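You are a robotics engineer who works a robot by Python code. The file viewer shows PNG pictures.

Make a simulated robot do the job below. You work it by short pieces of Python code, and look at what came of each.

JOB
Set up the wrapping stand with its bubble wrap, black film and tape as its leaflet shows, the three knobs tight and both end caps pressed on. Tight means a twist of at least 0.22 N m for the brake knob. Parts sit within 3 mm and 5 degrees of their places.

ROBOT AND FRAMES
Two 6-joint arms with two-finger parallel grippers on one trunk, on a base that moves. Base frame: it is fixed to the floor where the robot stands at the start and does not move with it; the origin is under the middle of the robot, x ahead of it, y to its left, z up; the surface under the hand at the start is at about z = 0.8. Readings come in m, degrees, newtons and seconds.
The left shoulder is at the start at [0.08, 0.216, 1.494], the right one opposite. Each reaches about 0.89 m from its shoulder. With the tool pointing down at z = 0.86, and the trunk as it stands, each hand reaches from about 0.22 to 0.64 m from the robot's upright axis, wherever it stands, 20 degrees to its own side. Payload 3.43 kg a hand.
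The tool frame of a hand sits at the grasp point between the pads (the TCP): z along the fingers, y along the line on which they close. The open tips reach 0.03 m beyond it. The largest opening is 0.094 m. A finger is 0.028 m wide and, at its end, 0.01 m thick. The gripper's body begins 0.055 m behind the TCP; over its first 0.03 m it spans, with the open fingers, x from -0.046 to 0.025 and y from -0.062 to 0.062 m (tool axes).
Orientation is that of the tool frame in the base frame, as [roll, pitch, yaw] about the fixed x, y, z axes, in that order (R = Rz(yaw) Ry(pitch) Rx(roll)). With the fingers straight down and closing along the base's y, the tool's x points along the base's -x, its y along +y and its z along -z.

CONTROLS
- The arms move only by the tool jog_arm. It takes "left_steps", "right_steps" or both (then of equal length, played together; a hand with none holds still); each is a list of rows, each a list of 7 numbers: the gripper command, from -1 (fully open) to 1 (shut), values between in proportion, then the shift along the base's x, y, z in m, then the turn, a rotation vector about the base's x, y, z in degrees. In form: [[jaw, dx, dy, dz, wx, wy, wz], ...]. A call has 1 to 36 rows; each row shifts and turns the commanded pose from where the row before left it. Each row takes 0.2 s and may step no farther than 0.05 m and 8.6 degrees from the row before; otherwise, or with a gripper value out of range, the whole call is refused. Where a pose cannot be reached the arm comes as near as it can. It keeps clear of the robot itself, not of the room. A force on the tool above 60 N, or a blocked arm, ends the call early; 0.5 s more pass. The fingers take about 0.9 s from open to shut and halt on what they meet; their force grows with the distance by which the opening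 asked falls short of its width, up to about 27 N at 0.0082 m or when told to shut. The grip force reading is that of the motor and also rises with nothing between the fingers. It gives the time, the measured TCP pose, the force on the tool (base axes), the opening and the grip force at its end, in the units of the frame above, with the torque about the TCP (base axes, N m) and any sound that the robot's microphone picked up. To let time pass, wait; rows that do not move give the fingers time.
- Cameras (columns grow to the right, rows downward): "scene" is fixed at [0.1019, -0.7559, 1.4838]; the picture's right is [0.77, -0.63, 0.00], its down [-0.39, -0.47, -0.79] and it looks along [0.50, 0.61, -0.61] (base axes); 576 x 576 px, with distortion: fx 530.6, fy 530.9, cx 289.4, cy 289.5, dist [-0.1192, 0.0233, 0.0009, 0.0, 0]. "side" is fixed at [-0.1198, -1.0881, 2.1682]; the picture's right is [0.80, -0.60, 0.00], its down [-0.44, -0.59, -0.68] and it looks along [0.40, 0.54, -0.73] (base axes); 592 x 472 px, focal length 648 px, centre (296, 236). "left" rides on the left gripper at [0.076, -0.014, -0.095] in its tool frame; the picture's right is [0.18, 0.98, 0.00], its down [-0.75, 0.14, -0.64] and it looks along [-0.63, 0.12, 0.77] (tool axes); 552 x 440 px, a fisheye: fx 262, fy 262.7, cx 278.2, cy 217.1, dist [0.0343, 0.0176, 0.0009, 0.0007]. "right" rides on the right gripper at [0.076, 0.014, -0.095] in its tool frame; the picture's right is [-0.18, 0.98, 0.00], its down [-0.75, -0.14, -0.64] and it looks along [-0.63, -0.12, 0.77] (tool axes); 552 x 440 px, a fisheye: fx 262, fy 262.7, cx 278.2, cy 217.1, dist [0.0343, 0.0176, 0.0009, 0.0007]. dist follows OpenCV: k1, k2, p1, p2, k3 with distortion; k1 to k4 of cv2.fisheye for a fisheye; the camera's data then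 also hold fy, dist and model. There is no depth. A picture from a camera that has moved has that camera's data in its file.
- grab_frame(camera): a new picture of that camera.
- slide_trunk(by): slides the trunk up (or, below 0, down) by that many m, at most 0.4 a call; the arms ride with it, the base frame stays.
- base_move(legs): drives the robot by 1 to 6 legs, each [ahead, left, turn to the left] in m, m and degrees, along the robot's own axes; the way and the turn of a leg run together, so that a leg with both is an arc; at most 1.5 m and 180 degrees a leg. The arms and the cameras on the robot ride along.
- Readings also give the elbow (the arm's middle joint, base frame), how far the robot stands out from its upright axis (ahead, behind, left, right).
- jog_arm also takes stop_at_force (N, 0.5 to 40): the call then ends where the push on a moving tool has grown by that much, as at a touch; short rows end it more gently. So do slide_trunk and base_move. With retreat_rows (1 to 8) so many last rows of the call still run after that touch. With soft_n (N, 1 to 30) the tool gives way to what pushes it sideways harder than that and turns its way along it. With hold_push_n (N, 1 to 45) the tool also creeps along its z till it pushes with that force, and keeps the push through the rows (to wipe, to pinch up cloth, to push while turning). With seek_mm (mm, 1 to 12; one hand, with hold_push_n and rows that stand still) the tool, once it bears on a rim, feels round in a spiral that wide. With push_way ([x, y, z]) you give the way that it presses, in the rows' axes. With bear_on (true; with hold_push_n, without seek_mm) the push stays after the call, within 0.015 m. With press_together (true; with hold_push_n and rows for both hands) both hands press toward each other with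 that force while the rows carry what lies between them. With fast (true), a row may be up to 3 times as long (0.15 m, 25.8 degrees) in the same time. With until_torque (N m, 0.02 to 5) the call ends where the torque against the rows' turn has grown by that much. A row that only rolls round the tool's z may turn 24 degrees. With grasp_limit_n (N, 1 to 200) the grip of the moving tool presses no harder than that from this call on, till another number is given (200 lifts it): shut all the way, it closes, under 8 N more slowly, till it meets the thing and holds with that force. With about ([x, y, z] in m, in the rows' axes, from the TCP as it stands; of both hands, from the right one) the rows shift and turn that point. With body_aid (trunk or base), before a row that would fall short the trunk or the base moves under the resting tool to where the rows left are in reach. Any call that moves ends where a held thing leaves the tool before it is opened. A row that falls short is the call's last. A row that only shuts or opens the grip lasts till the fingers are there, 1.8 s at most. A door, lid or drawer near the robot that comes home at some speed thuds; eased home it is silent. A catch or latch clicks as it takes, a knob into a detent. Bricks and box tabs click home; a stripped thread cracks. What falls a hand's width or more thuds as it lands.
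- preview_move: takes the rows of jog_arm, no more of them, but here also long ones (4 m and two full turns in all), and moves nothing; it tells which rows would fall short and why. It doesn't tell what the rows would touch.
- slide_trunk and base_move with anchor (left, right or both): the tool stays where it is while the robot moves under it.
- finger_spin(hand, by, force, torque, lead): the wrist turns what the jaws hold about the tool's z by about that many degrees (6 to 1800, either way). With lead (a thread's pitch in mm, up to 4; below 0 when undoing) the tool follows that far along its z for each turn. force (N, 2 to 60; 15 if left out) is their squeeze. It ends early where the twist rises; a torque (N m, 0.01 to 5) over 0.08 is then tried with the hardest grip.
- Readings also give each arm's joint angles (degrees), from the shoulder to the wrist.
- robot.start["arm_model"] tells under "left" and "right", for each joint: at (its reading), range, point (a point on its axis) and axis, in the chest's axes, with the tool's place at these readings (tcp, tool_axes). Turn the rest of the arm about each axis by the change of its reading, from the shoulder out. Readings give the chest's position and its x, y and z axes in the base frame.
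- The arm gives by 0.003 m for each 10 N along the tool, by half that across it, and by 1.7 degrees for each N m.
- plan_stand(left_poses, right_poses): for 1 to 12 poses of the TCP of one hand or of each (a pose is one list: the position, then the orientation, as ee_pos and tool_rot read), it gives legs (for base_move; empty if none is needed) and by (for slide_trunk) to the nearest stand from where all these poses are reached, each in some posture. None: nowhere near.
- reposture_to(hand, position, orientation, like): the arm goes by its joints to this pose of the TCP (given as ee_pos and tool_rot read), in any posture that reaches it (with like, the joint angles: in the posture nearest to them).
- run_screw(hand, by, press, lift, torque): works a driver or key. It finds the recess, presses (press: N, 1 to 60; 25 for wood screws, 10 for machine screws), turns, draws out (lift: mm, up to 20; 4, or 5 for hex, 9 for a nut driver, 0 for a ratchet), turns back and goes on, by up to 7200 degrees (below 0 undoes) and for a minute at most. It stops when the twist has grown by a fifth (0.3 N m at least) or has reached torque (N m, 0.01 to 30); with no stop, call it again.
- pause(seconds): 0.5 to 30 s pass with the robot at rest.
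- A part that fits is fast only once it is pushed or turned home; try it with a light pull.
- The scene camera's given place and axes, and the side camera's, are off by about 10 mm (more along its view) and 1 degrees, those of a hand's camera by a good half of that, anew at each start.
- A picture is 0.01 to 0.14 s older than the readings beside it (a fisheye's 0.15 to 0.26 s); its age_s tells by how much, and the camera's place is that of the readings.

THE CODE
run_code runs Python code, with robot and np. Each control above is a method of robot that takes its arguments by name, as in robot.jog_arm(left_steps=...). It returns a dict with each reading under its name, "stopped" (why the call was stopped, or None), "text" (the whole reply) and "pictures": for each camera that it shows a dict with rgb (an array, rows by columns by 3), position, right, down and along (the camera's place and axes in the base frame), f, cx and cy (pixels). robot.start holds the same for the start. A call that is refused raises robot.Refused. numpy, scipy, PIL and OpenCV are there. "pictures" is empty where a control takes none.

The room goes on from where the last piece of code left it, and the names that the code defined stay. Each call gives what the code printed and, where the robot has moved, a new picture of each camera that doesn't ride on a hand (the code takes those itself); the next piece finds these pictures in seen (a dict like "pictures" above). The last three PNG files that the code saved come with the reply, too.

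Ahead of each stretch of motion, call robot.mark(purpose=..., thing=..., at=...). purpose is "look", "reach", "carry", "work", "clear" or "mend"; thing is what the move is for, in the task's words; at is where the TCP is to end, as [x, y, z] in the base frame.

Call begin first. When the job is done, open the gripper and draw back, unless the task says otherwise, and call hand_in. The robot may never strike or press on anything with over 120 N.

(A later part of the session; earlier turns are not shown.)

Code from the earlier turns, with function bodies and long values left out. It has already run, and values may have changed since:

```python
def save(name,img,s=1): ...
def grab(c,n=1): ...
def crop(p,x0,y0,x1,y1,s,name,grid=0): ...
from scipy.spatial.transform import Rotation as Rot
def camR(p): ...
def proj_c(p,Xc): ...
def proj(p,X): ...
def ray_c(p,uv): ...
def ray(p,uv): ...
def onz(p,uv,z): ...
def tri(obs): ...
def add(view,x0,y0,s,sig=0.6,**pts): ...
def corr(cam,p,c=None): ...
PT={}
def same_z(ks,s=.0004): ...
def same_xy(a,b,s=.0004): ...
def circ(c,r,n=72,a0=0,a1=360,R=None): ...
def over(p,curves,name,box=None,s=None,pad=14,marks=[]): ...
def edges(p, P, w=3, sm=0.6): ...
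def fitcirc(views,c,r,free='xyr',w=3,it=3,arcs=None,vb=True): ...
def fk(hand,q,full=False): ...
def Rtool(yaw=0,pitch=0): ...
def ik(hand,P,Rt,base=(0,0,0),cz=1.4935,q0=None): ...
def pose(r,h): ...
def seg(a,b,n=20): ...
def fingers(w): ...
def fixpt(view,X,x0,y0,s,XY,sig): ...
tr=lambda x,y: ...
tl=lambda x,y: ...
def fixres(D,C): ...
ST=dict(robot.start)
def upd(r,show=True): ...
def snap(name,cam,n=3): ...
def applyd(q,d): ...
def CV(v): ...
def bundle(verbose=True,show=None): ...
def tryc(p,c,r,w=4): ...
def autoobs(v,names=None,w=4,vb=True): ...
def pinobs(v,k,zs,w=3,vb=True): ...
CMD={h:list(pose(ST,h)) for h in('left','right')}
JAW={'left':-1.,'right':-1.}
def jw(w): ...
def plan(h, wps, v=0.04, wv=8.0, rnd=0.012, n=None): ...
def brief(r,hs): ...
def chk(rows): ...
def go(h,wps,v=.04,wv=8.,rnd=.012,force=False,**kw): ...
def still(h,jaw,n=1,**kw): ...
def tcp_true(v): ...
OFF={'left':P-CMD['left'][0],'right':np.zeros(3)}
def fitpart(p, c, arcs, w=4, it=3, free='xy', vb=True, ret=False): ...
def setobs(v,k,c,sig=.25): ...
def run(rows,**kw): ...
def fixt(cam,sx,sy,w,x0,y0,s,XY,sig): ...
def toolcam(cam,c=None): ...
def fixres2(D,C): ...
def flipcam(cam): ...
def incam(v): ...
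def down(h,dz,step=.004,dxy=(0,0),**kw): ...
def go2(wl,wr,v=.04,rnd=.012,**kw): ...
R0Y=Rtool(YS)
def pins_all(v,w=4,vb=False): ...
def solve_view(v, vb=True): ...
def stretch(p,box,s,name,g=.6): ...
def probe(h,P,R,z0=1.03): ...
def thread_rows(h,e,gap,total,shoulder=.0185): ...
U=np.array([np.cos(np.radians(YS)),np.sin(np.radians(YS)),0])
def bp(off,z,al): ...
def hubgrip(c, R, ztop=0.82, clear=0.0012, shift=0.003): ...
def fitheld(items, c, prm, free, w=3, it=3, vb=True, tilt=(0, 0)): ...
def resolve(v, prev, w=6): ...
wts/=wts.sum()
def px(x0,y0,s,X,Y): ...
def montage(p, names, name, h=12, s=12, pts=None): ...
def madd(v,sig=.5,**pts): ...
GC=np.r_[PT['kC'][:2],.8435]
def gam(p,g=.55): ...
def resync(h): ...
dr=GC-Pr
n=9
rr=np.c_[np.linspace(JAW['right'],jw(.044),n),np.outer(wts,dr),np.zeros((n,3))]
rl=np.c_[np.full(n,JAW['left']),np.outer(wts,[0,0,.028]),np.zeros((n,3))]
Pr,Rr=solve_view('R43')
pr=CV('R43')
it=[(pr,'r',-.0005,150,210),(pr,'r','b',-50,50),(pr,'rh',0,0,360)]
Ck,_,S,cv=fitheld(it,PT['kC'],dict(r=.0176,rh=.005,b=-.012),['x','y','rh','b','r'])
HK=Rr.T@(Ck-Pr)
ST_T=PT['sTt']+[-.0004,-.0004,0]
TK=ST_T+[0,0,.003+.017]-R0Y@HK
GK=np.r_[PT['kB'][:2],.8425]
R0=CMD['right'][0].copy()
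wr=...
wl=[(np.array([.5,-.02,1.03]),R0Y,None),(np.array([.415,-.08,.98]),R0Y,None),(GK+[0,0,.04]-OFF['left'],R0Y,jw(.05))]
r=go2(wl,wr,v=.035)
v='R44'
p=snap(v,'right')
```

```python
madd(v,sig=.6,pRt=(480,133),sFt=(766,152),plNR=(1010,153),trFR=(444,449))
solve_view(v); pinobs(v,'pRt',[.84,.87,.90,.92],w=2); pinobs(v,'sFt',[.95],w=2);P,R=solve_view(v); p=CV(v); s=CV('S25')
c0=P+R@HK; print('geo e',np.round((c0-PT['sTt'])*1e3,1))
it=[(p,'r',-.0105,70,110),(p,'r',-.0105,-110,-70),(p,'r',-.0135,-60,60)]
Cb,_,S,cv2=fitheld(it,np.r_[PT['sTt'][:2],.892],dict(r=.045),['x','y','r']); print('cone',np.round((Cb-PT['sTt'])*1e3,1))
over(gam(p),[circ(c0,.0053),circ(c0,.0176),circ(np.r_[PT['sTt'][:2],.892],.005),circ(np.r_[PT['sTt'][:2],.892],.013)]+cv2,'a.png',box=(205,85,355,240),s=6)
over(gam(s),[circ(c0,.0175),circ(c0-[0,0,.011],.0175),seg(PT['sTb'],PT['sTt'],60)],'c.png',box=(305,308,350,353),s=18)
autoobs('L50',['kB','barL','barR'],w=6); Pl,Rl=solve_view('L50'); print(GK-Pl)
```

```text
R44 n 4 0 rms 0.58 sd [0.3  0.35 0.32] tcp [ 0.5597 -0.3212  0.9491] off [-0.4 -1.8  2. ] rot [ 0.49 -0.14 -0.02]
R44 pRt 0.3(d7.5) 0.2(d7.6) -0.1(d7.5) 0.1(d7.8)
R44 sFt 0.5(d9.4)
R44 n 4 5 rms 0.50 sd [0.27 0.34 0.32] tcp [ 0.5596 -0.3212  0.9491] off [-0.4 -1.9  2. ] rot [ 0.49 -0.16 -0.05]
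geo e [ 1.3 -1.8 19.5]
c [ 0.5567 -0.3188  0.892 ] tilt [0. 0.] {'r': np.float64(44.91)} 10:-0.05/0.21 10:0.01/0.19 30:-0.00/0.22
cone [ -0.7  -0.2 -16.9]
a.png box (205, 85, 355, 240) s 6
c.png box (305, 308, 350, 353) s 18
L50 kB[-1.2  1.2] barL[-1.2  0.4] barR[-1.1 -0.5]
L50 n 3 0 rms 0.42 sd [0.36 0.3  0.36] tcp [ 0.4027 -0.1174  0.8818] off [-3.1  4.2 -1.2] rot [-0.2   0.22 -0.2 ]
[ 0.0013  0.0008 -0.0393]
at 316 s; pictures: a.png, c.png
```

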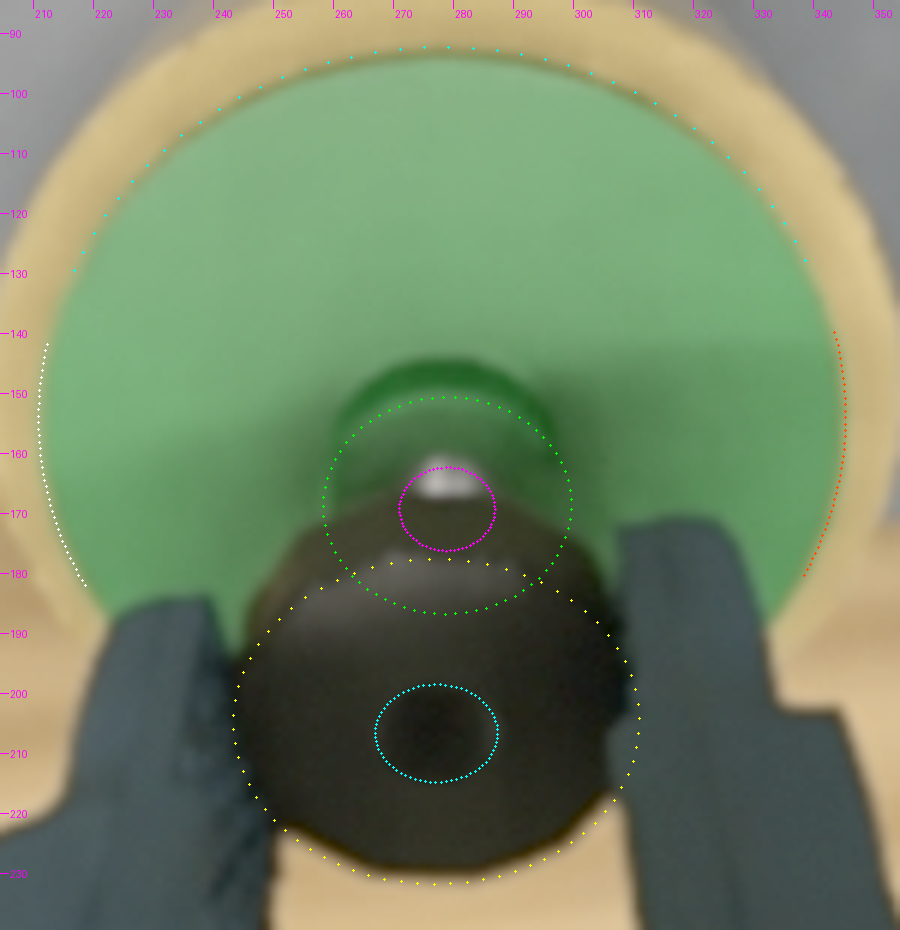

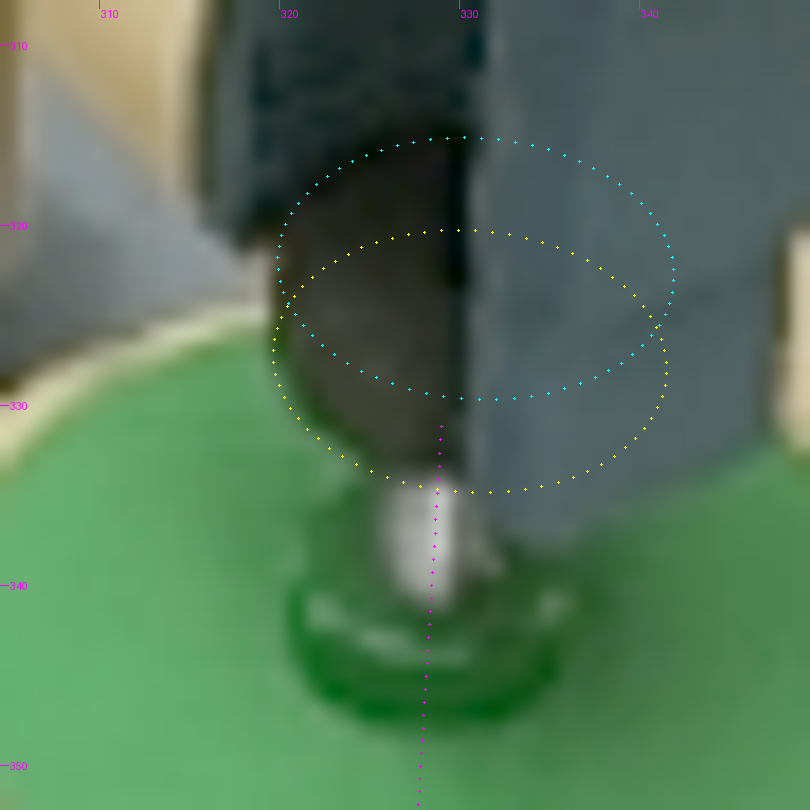

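```python
j=JAW['right']; dl=GK-Pl
rr=[[j,-.0014,.0014,0,0,0,0],[j,0,0,-.001,0,0,0]]+[[j,0,0,-.0015,0,0,0]]*12
rl=np.vstack([np.c_[np.linspace(JAW['left'],jw(.044),n),np.outer(wts,dl),np.zeros((n,3))],[[jw(.044),0,0,0,0,0,0]]*5])
r=run({'left':rl,'right':rr},stop_at_force=3)
v='R45'; p=snap(v,'right'); s=snap('S26','scene')
resolve(v,'R44',w=7); solve_view(v); pinobs(v,'pRt',[.84,.87,.90,.92],w=2); P,R=solve_view(v); p=CV(v)
c0=P+R@HK; print('geo e',np.round((c0-PT['sTt'])*1e3,1))
over(gam(p),[circ(c0,.0053),circ(PT['sTt'],.004)],'a.png',box=(215,120,345,245),s=7)
```

```text
left pos [ 0.4056 -0.1176  0.8444] -cmd [-1.5  3.2  0.7] rot [-0.3   0.05 -0.2 ] F [-0.2, -0.4, -0.5] T [0.0, 0.01, -0.01] w 0.0435 ff 0.1
right pos [ 0.5582 -0.3189  0.9369] -cmd [-0.4 -0.9  2. ] rot [ 0.38 -0.16  0.1 ] F [0.3, -0.5, -2.6] T [-0.01, -0.03, 0.0] w 0.0339 ff 27.0
t 319.1 chest [0.069, -0.0018, 1.5056] stopped stopped in row 13 (right hand): the force on the tool changed by as much as was asked; the commanded pose now lies on the row's line, as far along as the tool got | left joints allow a turn about the tool's z of: [210.0, -120.0] / right joints allow a turn about the tool's z of: [170.0, -160.0] / stopped in row 13 (right hand): the force on the tool changed by as much as was asked; the commanded pose now lies on the row's line, as far along as the tool got
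R45 cam in tool [ 76.2  15.2 -94.7] rot [-0.06  0.18  0.  ]
R45 pRt [ 4.5 -0.7] 0.98 | plNR [-0.9 -0.3] 0.99 | trFR [-1.3 -0. ] 1.00
R45 n 3 0 rms 0.70 sd [0.3  0.4  0.45] tcp [ 0.5583 -0.3194  0.9353] off [-0.3 -1.4  0.4] rot [0.49 0.03 0.02]
R45 pRt 0.3(d7.7) 0.3(d7.7) -0.0(d7.6) -0.0(d7.8)
R45 n 3 4 rms 0.60 sd [0.26 0.4  0.44] tcp [ 0.5583 -0.3194  0.9353] off [-0.3 -1.4  0.5] rot [0.48 0.01 0.01]
geo e [-0.1  0.1  5.7]
a.png box (215, 120, 345, 245) s 7
at 319 s; pictures: scene, side, a.png
```

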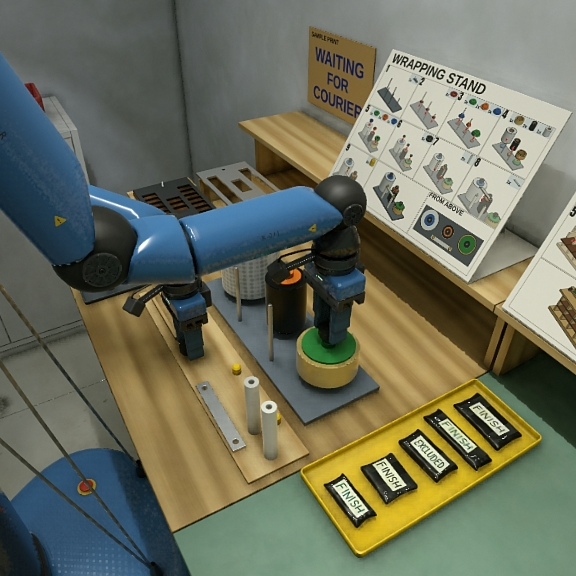

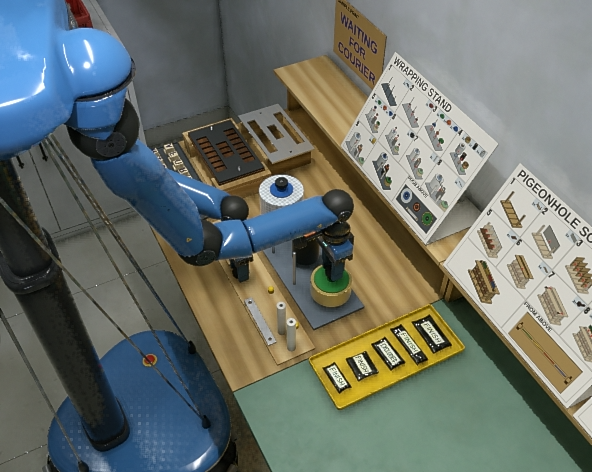

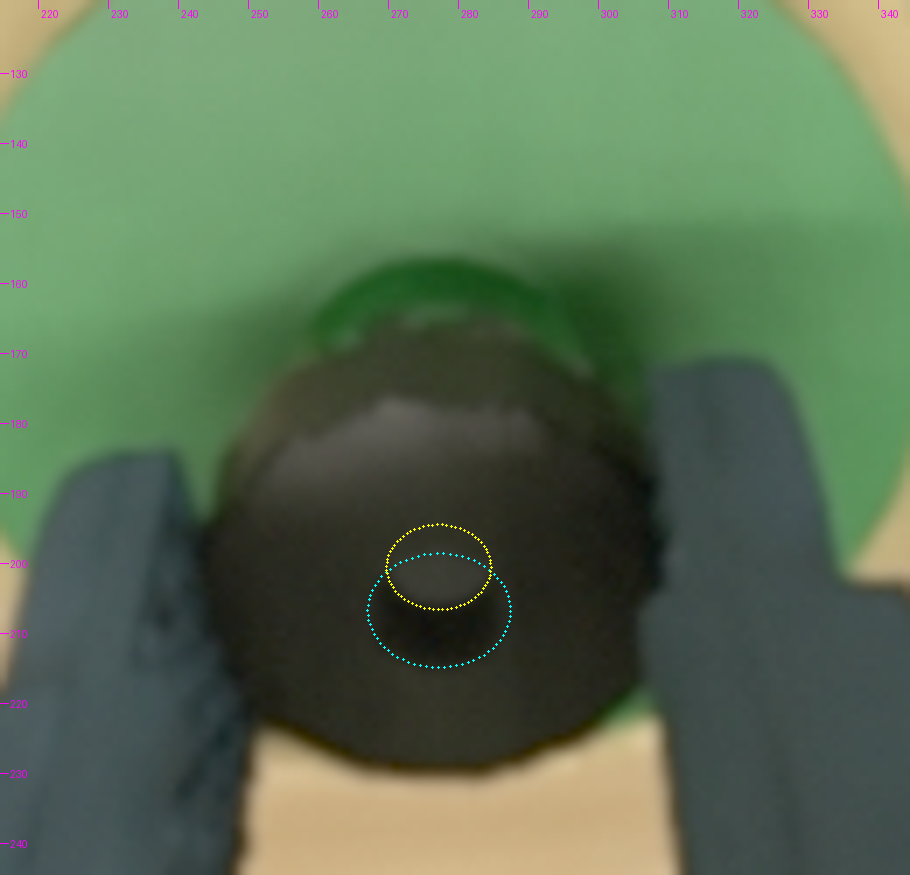

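```python
robot.mark(purpose='work',thing='knob for the tape spindle',at=[.557,-.319,.93])
ab=-.001*U
r=run({'right':[[j,0,0,0,0,0,0]]+[[j,0,0,0,0,0,-22.5]]*7},hold_push_n=3,until_torque=.25,about=[ab[0],ab[1],-.0207])
d=Rot.from_euler('z',-157.5,degrees=True).apply(ab); print(d)
```

```text
right pos [ 0.5583 -0.3181  0.9363] -cmd [-0.3 -0.1  1.4] rot [-0.41  0.    0.1 ] F [1.4, 1.9, 2.6] T [-0.03, 0.03, 0.04] w 0.0339 ff 26.7
t 321.6 chest [0.0692, -0.0013, 1.5056] stopped None | right joints allow a turn about the tool's z of: [10.0, -320.0]
[0.001  0.0002 0.    ]
at 322 s; pictures: scene, side
```

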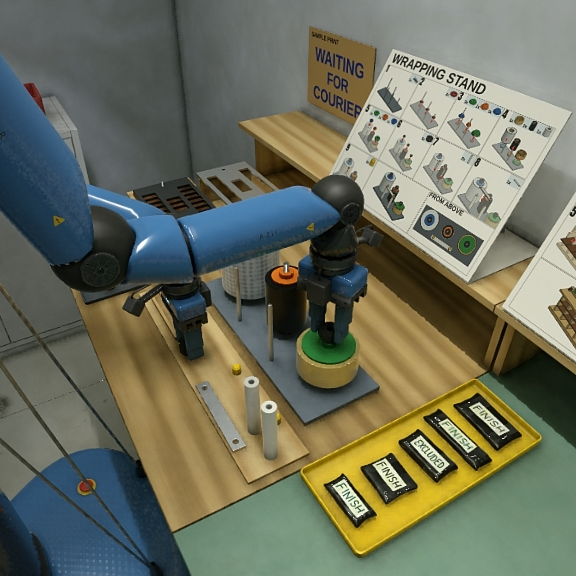

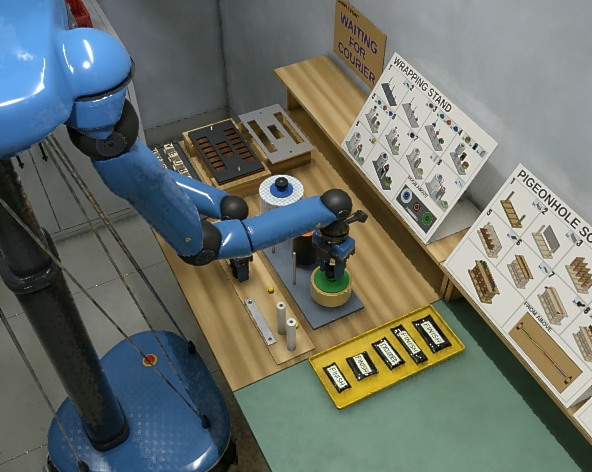

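```python
jo=jw(.042)
r=run({'right':[[jo,0,0,0,0,0,0],[jo,0,0,0,0,0,0],[jo,.0011,.0004,-.0008,.4,0,0]],'left':[[JAW['left'],-.0005,0,-.0008,0,0,0],[1,0,0,0,0,0,0],[1,0,0,0,0,0,0]]})
def spin(h,by=1800):
    r=robot.finger_spin(hand=h,by=by,force=15,torque=.33,lead=1.5); upd(r,False)
    print(r['time_s'],r[h+'_ee_pos'],r[h+'_tool_rot'],r[h+'_ft_force'],r[h+'_grip_width'],'rolled',r['fingers rolled'],r['strokes'],r['stopped'],r.get('heard'))
    return r
r=spin('right')
v='R46'; p=snap(v,'right'); crop(gam(p),215,120,345,245,7,'a.png',10)
```

```text
right pos [ 0.5563 -0.3184  0.9343] -cmd [-3.4 -2.1 -0.7] rot [-0.47 -0.12  0.1 ] F [0.5, 0.1, 0.6] T [0.01, 0.0, 0.03] w 0.0421 ff 0.1
left pos [ 0.4053 -0.1173  0.8441] -cmd [-1.3  3.5  1.2] rot [-0.3   0.05 -0.2 ] F [0.1, -0.1, 0.7] T [-0.02, 0.0, 0.02] w 0.0337 ff 27.0
t 323.6 chest [0.0688, -0.0017, 1.5056] stopped None | left joints allow a turn about the tool's z of: [210.0, -120.0] / right joints allow a turn about the tool's z of: [10.0, -320.0]
382.6 [0.5585, -0.3184, 0.931] [-179.1, -0.3, 24.0] [-0.3, -0.2, -1.0] 0.0524 rolled 890.0 6 None None
R46 cam in tool [ 76.7  13.  -93.2] rot [-0.11 -0.17 -0.08]
at 383 s; pictures: scene, side, a.png
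```

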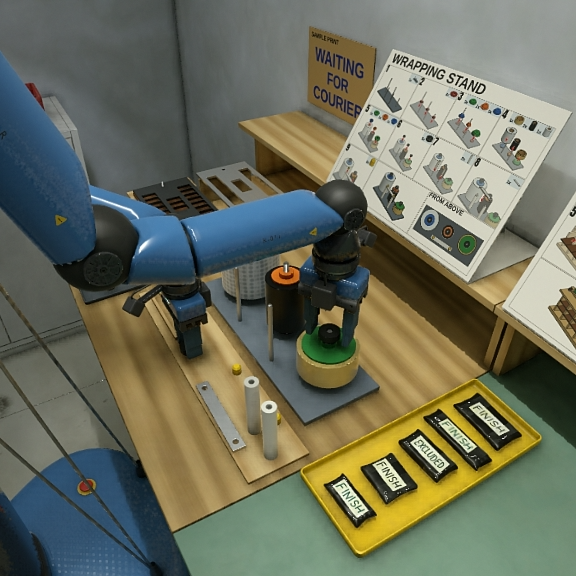

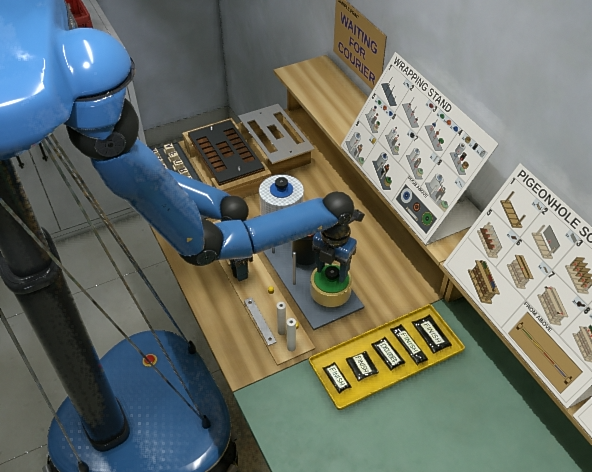

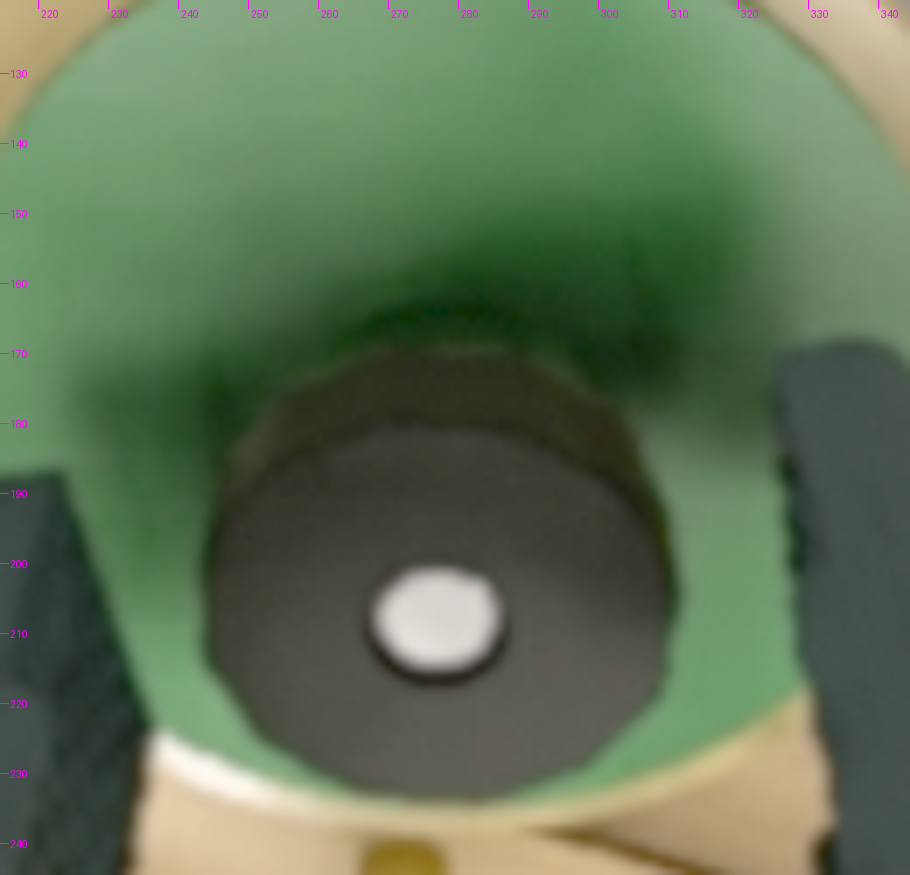

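```python
r=spin('right',900)
v='R47'; p=snap(v,'right'); crop(gam(p),215,120,345,245,7,'a.png',10)
```

```text
427.8 [0.5574, -0.3177, 0.9282] [179.5, -0.8, 165.3] [0.6, 0.1, -0.4] 0.0531 rolled 415.0 5 the twist at the wrist rose to the torque asked for None
R47 cam in tool [ 76.1  13.9 -92.7] rot [0.   0.07 0.1 ]
at 428 s; pictures: scene, side, a.png
```

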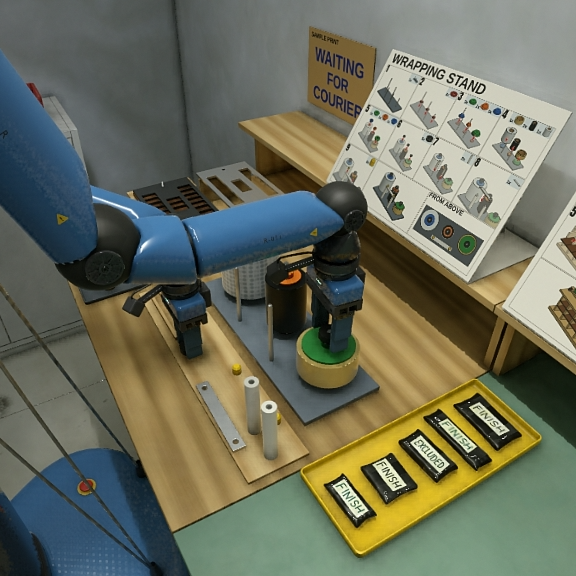

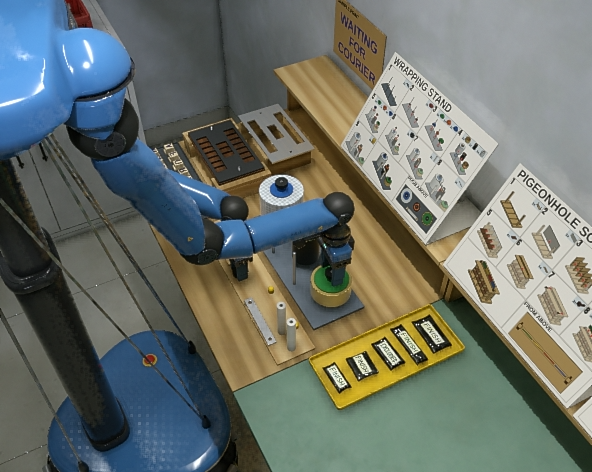

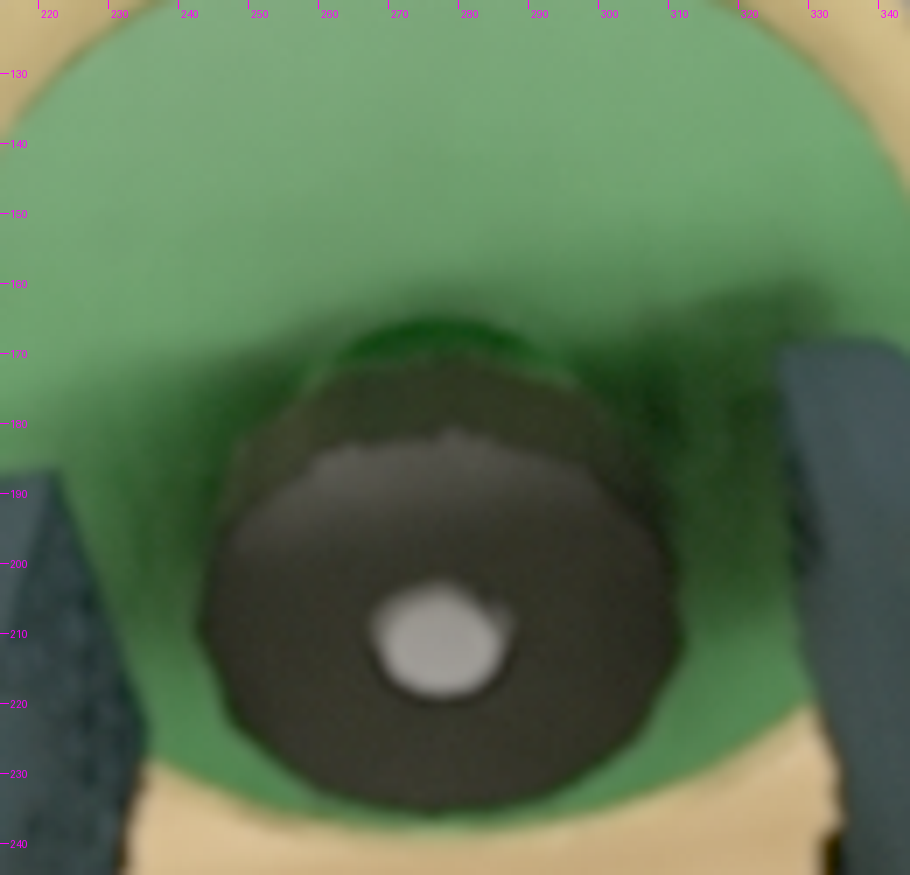

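```python
pl=snap('L51','left'); autoobs('L51',['barL','barR'],w=6); Pl,Rl=solve_view('L51'); pl=CV('L51')
it=[(pl,'r',-.0005,150,210),(pl,'r','b',-50,50),(pl,'rh',0,0,360)]
Ck,_,S,cv=fitheld(it,np.r_[Pl[:2],.8232],dict(r=.0176,rh=.0053,b=-.012),['x','y','rh','b','r']); print(Ck-Pl)
HK=Rl.T@(Ck-Pl); print(HK)
over(gam(pl),cv,'b.png',box=(190,100,380,260),s=5)
OFF['right']=np.array([-.0015,-.0005,.002]); resync('right'); OFF['left']=np.array([-.0018,.0045,0])
TK=PT['sFt']+[0,0,.004+.017]-R0Y@HK; print(TK)
HS=np.r_[PT['slvL'][:2],.957]
L0=CMD['left'][0].copy(); R0=CMD['right'][0].copy()
wl=[(L0+[0,0,.05],R0Y,None),(np.array([.44,-.13,1.0]),R0Y,None),(TK-OFF['left']+[-.03,.012,.008],R0Y,None),(TK-OFF['left'],R0Y,None)]
wr=[(R0+[0,0,.045],R0Y,None),(np.array([.42,-.333,.975]),R0Y,jw(.036)),(HS-OFF['right'],R0Y,jw(.036))]
print(chk({'left':plan('left',wl,.035)}),chk({'right':plan('right',wr,.035)}))
```

```text
L51 cam in tool [ 76.6 -13.3 -95.6] rot [ 0.01 -0.11 -0.12]
L51 barL[0.7 1.1]
L51 n 1 0 rms 0.15 sd [0.39 0.59 0.71] tcp [ 0.4042 -0.1153  0.8443] off [-2.4  5.5  1.3] rot [-0.35 -0.04 -0.11]
c [ 0.4047 -0.1157  0.8232] tilt [0. 0.] {'r': np.float64(17.91), 'rh': np.float64(5.46), 'b': np.float64(-11.93)} 15:0.01/0.16 25:-0.02/0.44 48:0.01/0.20
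[ 0.0004 -0.0003 -0.0211]
[-0.0004 -0.0001  0.0211]
b.png box (190, 100, 380, 260) s 5
[ 0.5776 -0.1818  1.0025]
every row is in reach every row is in reach
at 428 s; pictures: scene, side, b.png
```

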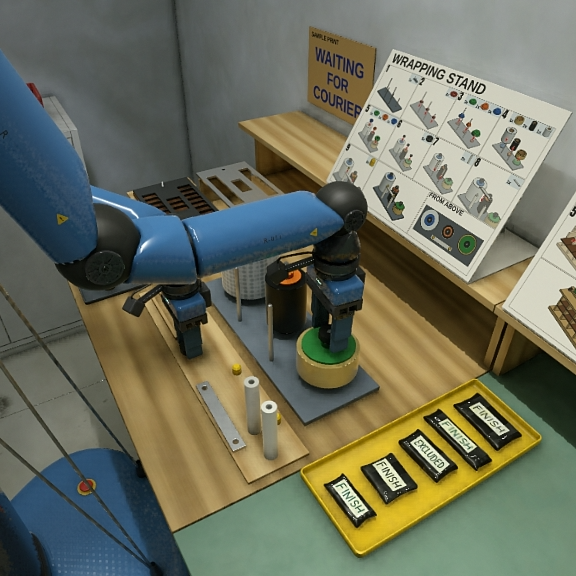

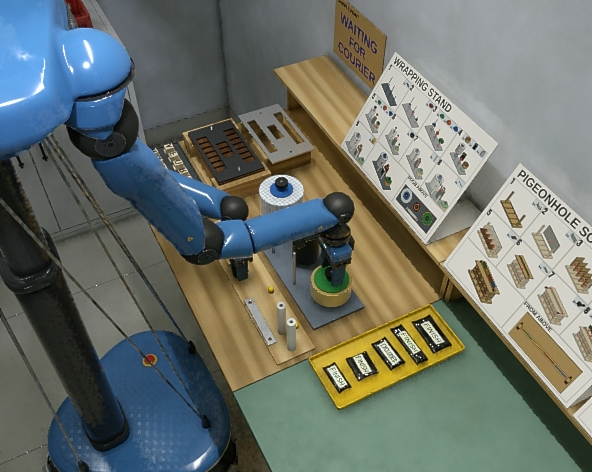

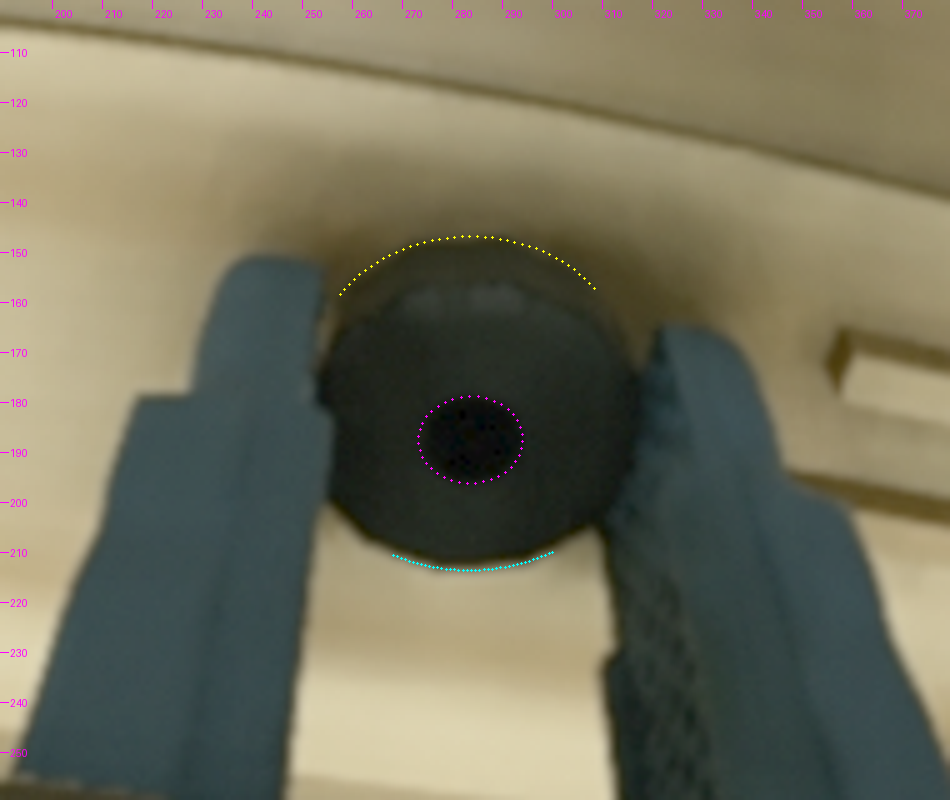

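```python
robot.mark(purpose='carry',thing='knob for the black film spindle',at=list(TK))
r=go2(wl,wr,v=.035)
v='L52'; p=snap(v,'left'); s=snap('S27','scene'); pr=snap('R48','right')
over(p,[np.array([PT[k] for k in('plNR','plNL','sBt','sFt','sTt','pRt','pLt','trFR','cap2')])],'a.png',box=(0,0,552,440),s=2)
montage(p,['pLt','pRt','sBt','sTt','plNR','plNL','trFR'],'b.png')
```

```text
left pos [ 0.5782 -0.1829  1.0026] -cmd [-1.2  3.4  0.1] rot [-0.3   0.05 -0.2 ] F [0.9, -0.4, -0.6] T [0.04, 0.0, -0.03] w 0.0337 ff 27.1
right pos [ 0.3913 -0.3329  0.9562] -cmd [-2.2 -0.7  1.2] rot [-0.3   0.05 -0.1 ] F [-0.6, -0.2, -0.6] T [0.0, 0.02, -0.01] w 0.0363 ff 0.0
t 430.7 chest [0.0688, -0.0016, 1.5056] stopped None | left joints allow a turn about the tool's z of: [200.0, -130.0] / right joints allow a turn about the tool's z of: [180.0, -150.0]
L52 cam in tool [ 78.  -13.  -94.8] rot [ 0.02  0.01 -0.01]
R48 cam in tool [ 76.3  14.6 -94. ] rot [-0.08  0.06 -0.04]
a.png box (0, 0, 552, 440) s 2
at 431 s; pictures: scene, side, a.png, b.png
```

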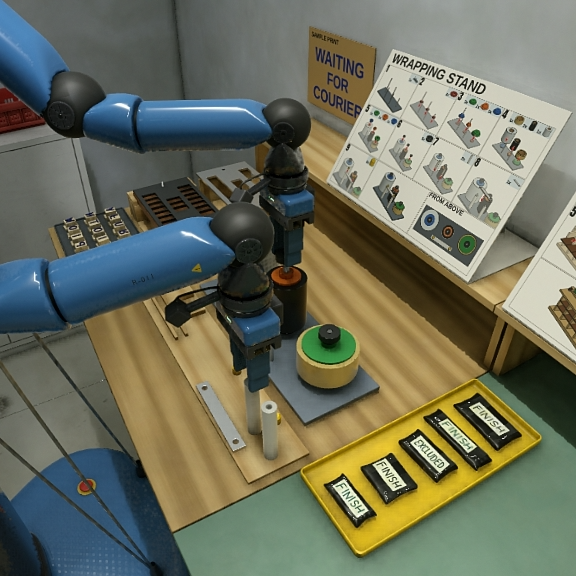

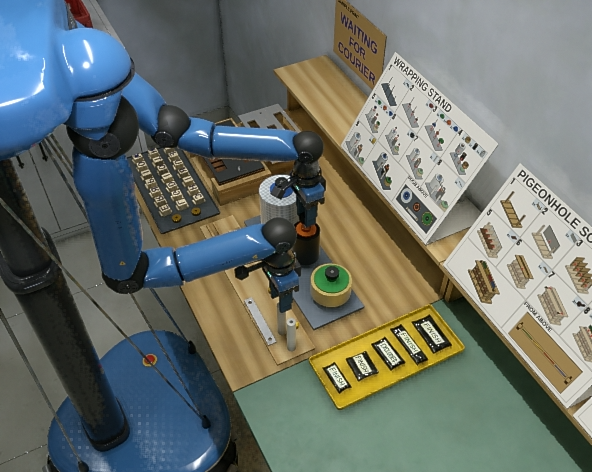

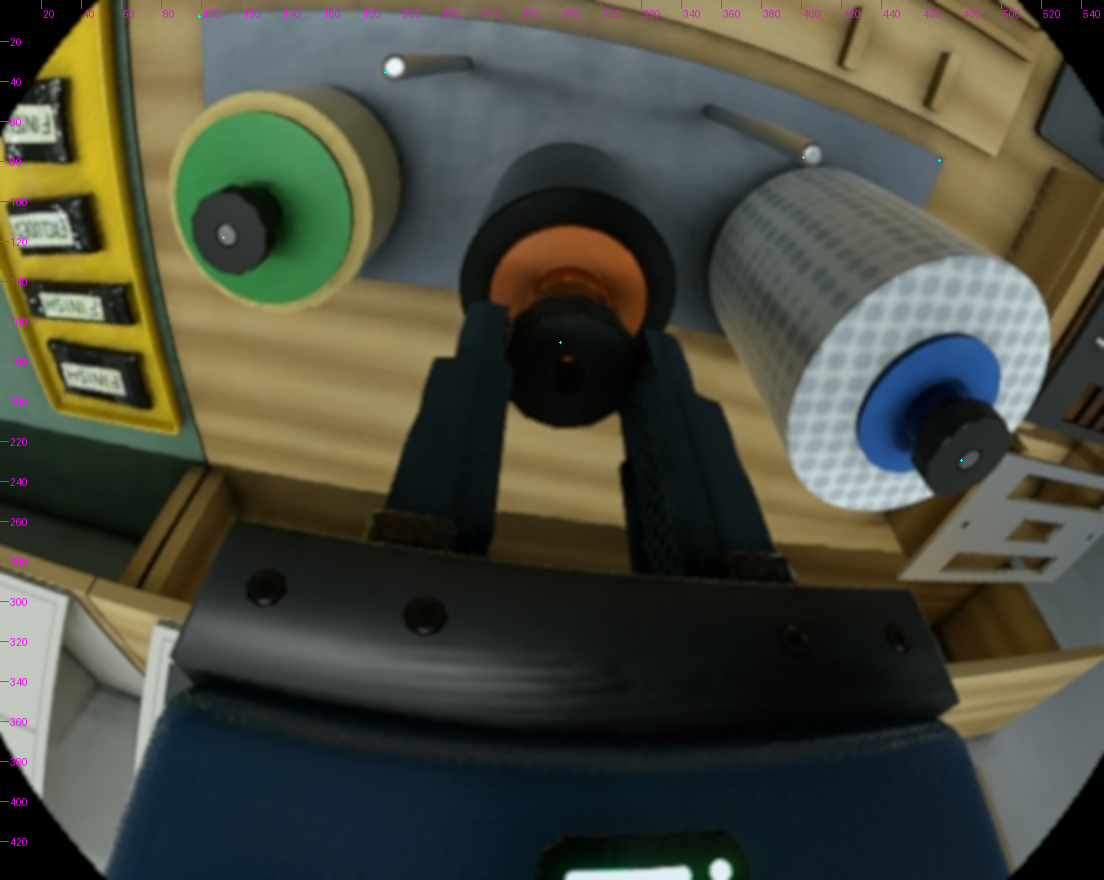

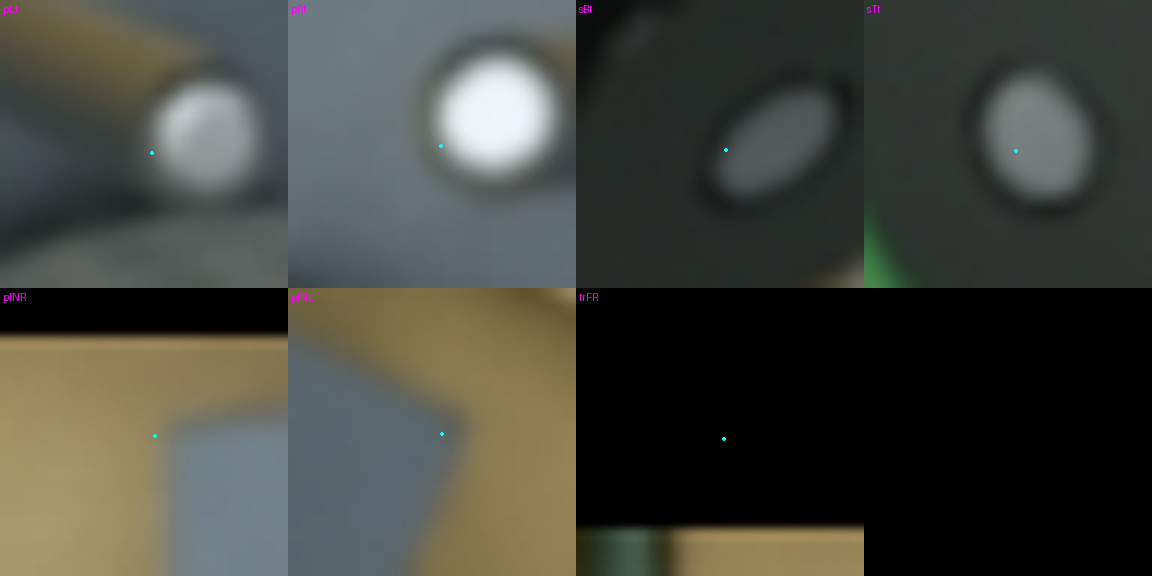

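```python
madd(v,sig=.35,pLt=(209,140),pRt=(496,115),sBt=(776,141),sTt=(1039,136)); madd(v,sig=.7,plNR=(168,420),plNL=(474,418))
solve_view(v); pinobs(v,'pRt',[.85,.89],w=2); pinobs(v,'pLt',[.85,.89],w=2);P,R=solve_view(v); p=CV(v); s=CV('S27')
c0=P+R@HK; print('geo e',np.round((c0-PT['sFt'])*1e3,1))
it=[(p,'r',-.0105,70,95),(p,'r',-.0105,-95,-70),(p,'r',-.0135,-60,60)]
Cb,_,S,cv2=fitheld(it,np.r_[PT['sFt'][:2],.9445],dict(r=.026),['x','y','r']); print('cone',np.round((Cb-PT['sFt'])*1e3,1))
over(gam(p),[circ(c0,.0053),circ(c0,.0176)]+cv2,'a.png',box=(215,85,355,225),s=6)
over(gam(s),[circ(c0,.0175),circ(c0-[0,0,.011],.0175),seg(PT['sFb'],PT['sFt'],60)],'c.png',box=(263,238,308,283),s=18)
pr=CV('R48'); autoobs('R48',['slvL','slvR','barL','barR'],w=6); Pr,Rr=solve_view('R48'); pr=CV('R48')
over(pr,[circ(PT['slvL'],.0043),circ(PT['slvL'],.011),circ(PT['slvR'],.0043),np.array([PT[k] for k in('plNR','trNR','trFR','cap2','cap1','pRt','barR','barL')])],'b.png',box=(0,0,552,440),s=2)
```

```text
L52 n 6 0 rms 0.57 sd [0.28 0.33 0.24] tcp [ 0.5776 -0.1825  1.001 ] off [-1.9  3.8 -1.5] rot [-0.31  0.03 -0.23]
L52 pRt 0.3(d7.4) 0.2(d7.7)
L52 pLt -0.3(d7.4) -0.4(d7.5)
L52 n 6 4 rms 0.58 sd [0.28 0.32 0.23] tcp [ 0.5776 -0.1825  1.001 ] off [-1.9  3.8 -1.5] rot [-0.31  0.07 -0.22]
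geo e [-0.1 -0.8 19.5]
c [ 0.5792 -0.1821  0.9445] tilt [0. 0.] {'r': np.float64(26.57)} 5:0.10/0.21 8:0.10/0.23 30:-0.00/0.18
cone [  1.1  -0.1 -15.9]
a.png box (215, 85, 355, 225) s 6
c.png box (263, 238, 308, 283) s 18
R48 slvL[-1.1  0.2] slvR[-1.2  0.4] barL[-1.1  0. ] barR[-0.9  0.3]
R48 n 4 0 rms 0.25 sd [0.32 0.3  0.26] tcp [ 0.3919 -0.3335  0.9566] off [-1.6 -1.3  1.6] rot [-0.24  0.05 -0.07]
b.png box (0, 0, 552, 440) s 2
at 431 s; pictures: a.png, c.png, b.png
```

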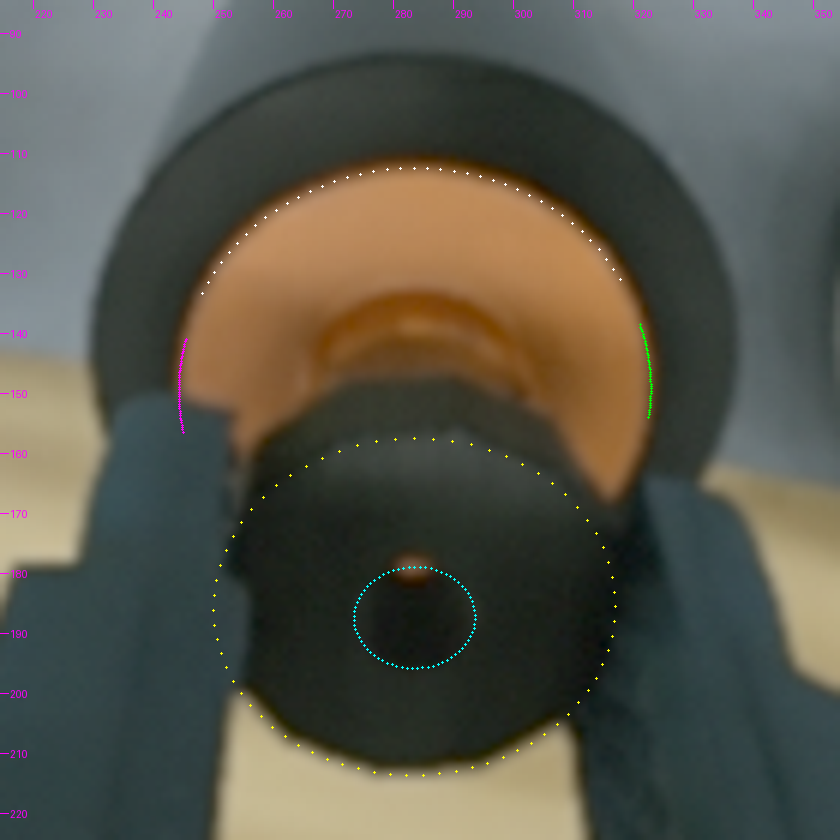

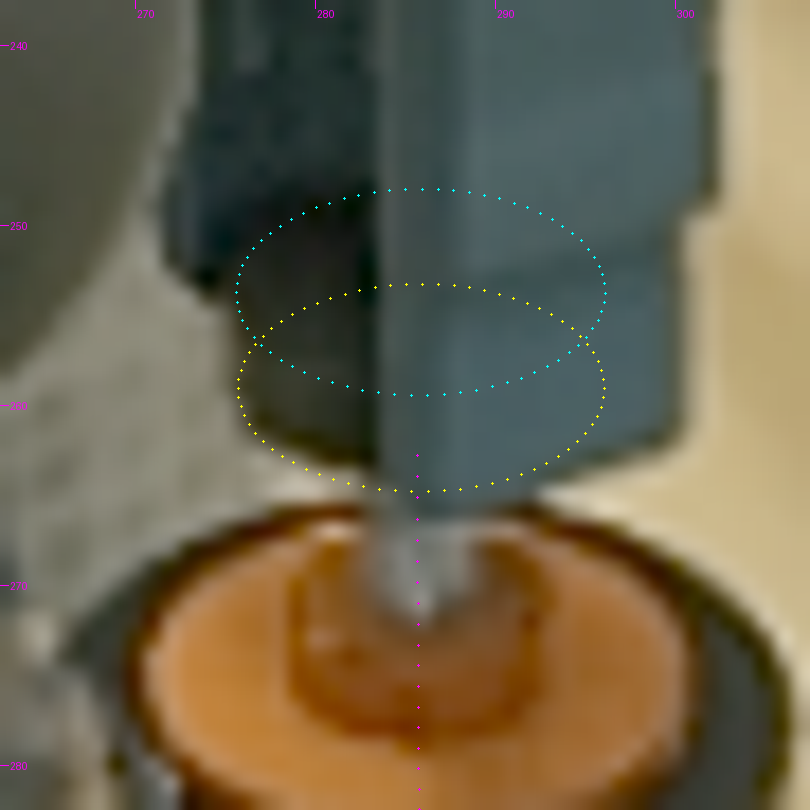

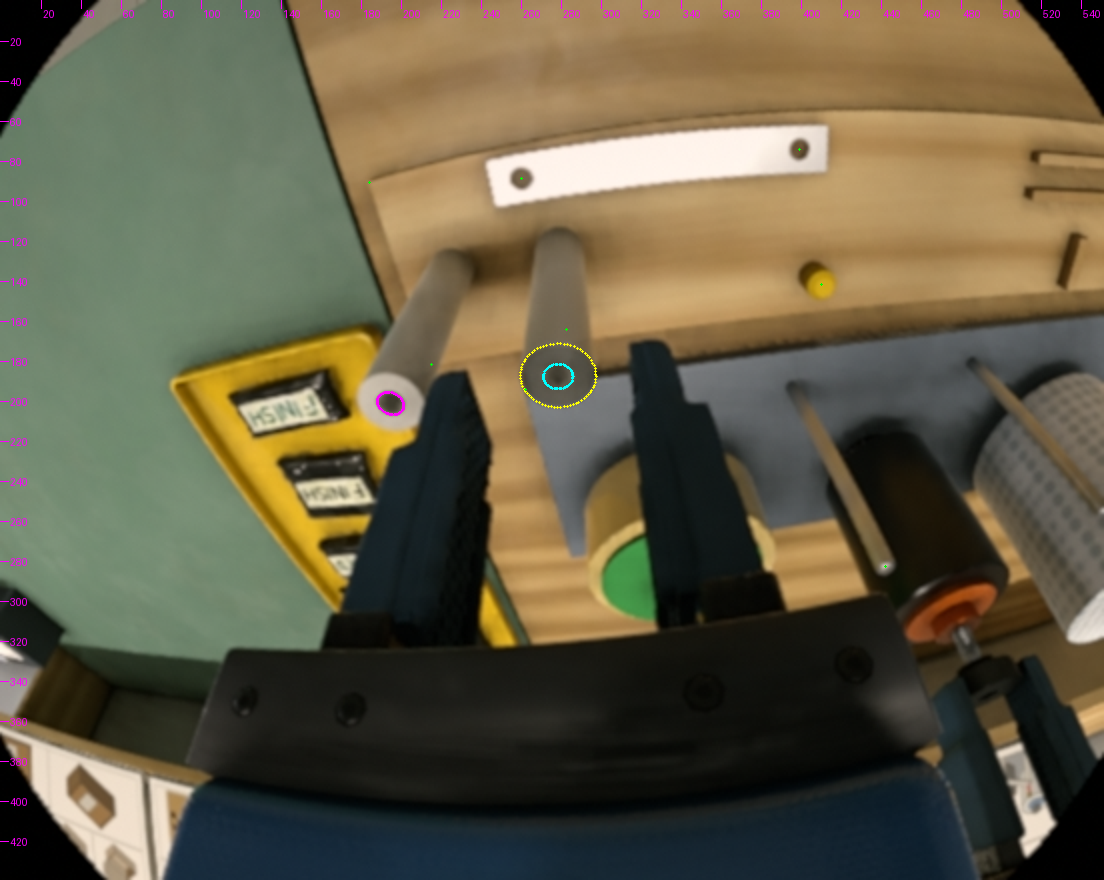

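```python
j=JAW['left']
rl=[[j,.0003,.0007,0,0,0,0],[j,0,0,-.001,0,0,0]]+[[j,0,0,-.0015,0,0,0]]*12
r=run({'left':rl},stop_at_force=3)
v='L53'; p=snap(v,'left')
resolve(v,'L52',w=7); solve_view(v); pinobs(v,'pRt',[.85,.89],w=2); P,R=solve_view(v); p=CV(v)
c0=P+R@HK; print('geo e',np.round((c0-PT['sFt'])*1e3,1))
over(gam(p),[circ(c0,.0053),circ(PT['sFt'],.004)],'a.png',box=(220,100,345,225),s=7)
```

```text
left pos [ 0.5779 -0.1826  0.9993] -cmd [-1.8  3.  -1.5] rot [-0.3   0.05 -0.2 ] F [0.1, -0.1, 1.2] T [0.01, 0.02, 0.03] w 0.0337 ff 26.4
t 432.4 chest [0.0697, -0.0021, 1.5065] stopped stopped in row 6 (left hand): the force on the tool changed by as much as was asked; the commanded pose now lies on the row's line, as far along as the tool got | left joints allow a turn about the tool's z of: [200.0, -130.0] / stopped in row 6 (left hand): the force on the tool changed by as much as was asked; the commanded pose now lies on the row's line, as far along as the tool got
L53 cam in tool [ 78.4 -14.7 -95.8] rot [-0.02  0.01 -0.06]
L53 pLt [ 4.4 -3.3] 0.99 | pRt [ 2.2 -4.4] 1.00 | sBt [ 5.  -1.7] 0.99 | sTt [ 0.6 -2.1] 1.00 | plNR [ 0.4 -2.4] 1.00 | plNL [ 2.7 -1.7] 1.00
L53 n 6 0 rms 0.59 sd [0.28 0.32 0.24] tcp [ 0.5779 -0.1829  0.998 ] off [-1.9  2.7 -2.9] rot [-0.28  0.03 -0.27]
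L53 pRt 0.1(d7.6) 0.4(d7.6)
L53 n 6 2 rms 0.59 sd [0.28 0.32 0.23] tcp [ 0.5779 -0.1829  0.998 ] off [-1.9  2.7 -2.9] rot [-0.28  0.04 -0.27]
geo e [ 0.2 -1.2 16.5]
a.png box (220, 100, 345, 225) s 7
at 432 s; pictures: scene, side, a.png
```

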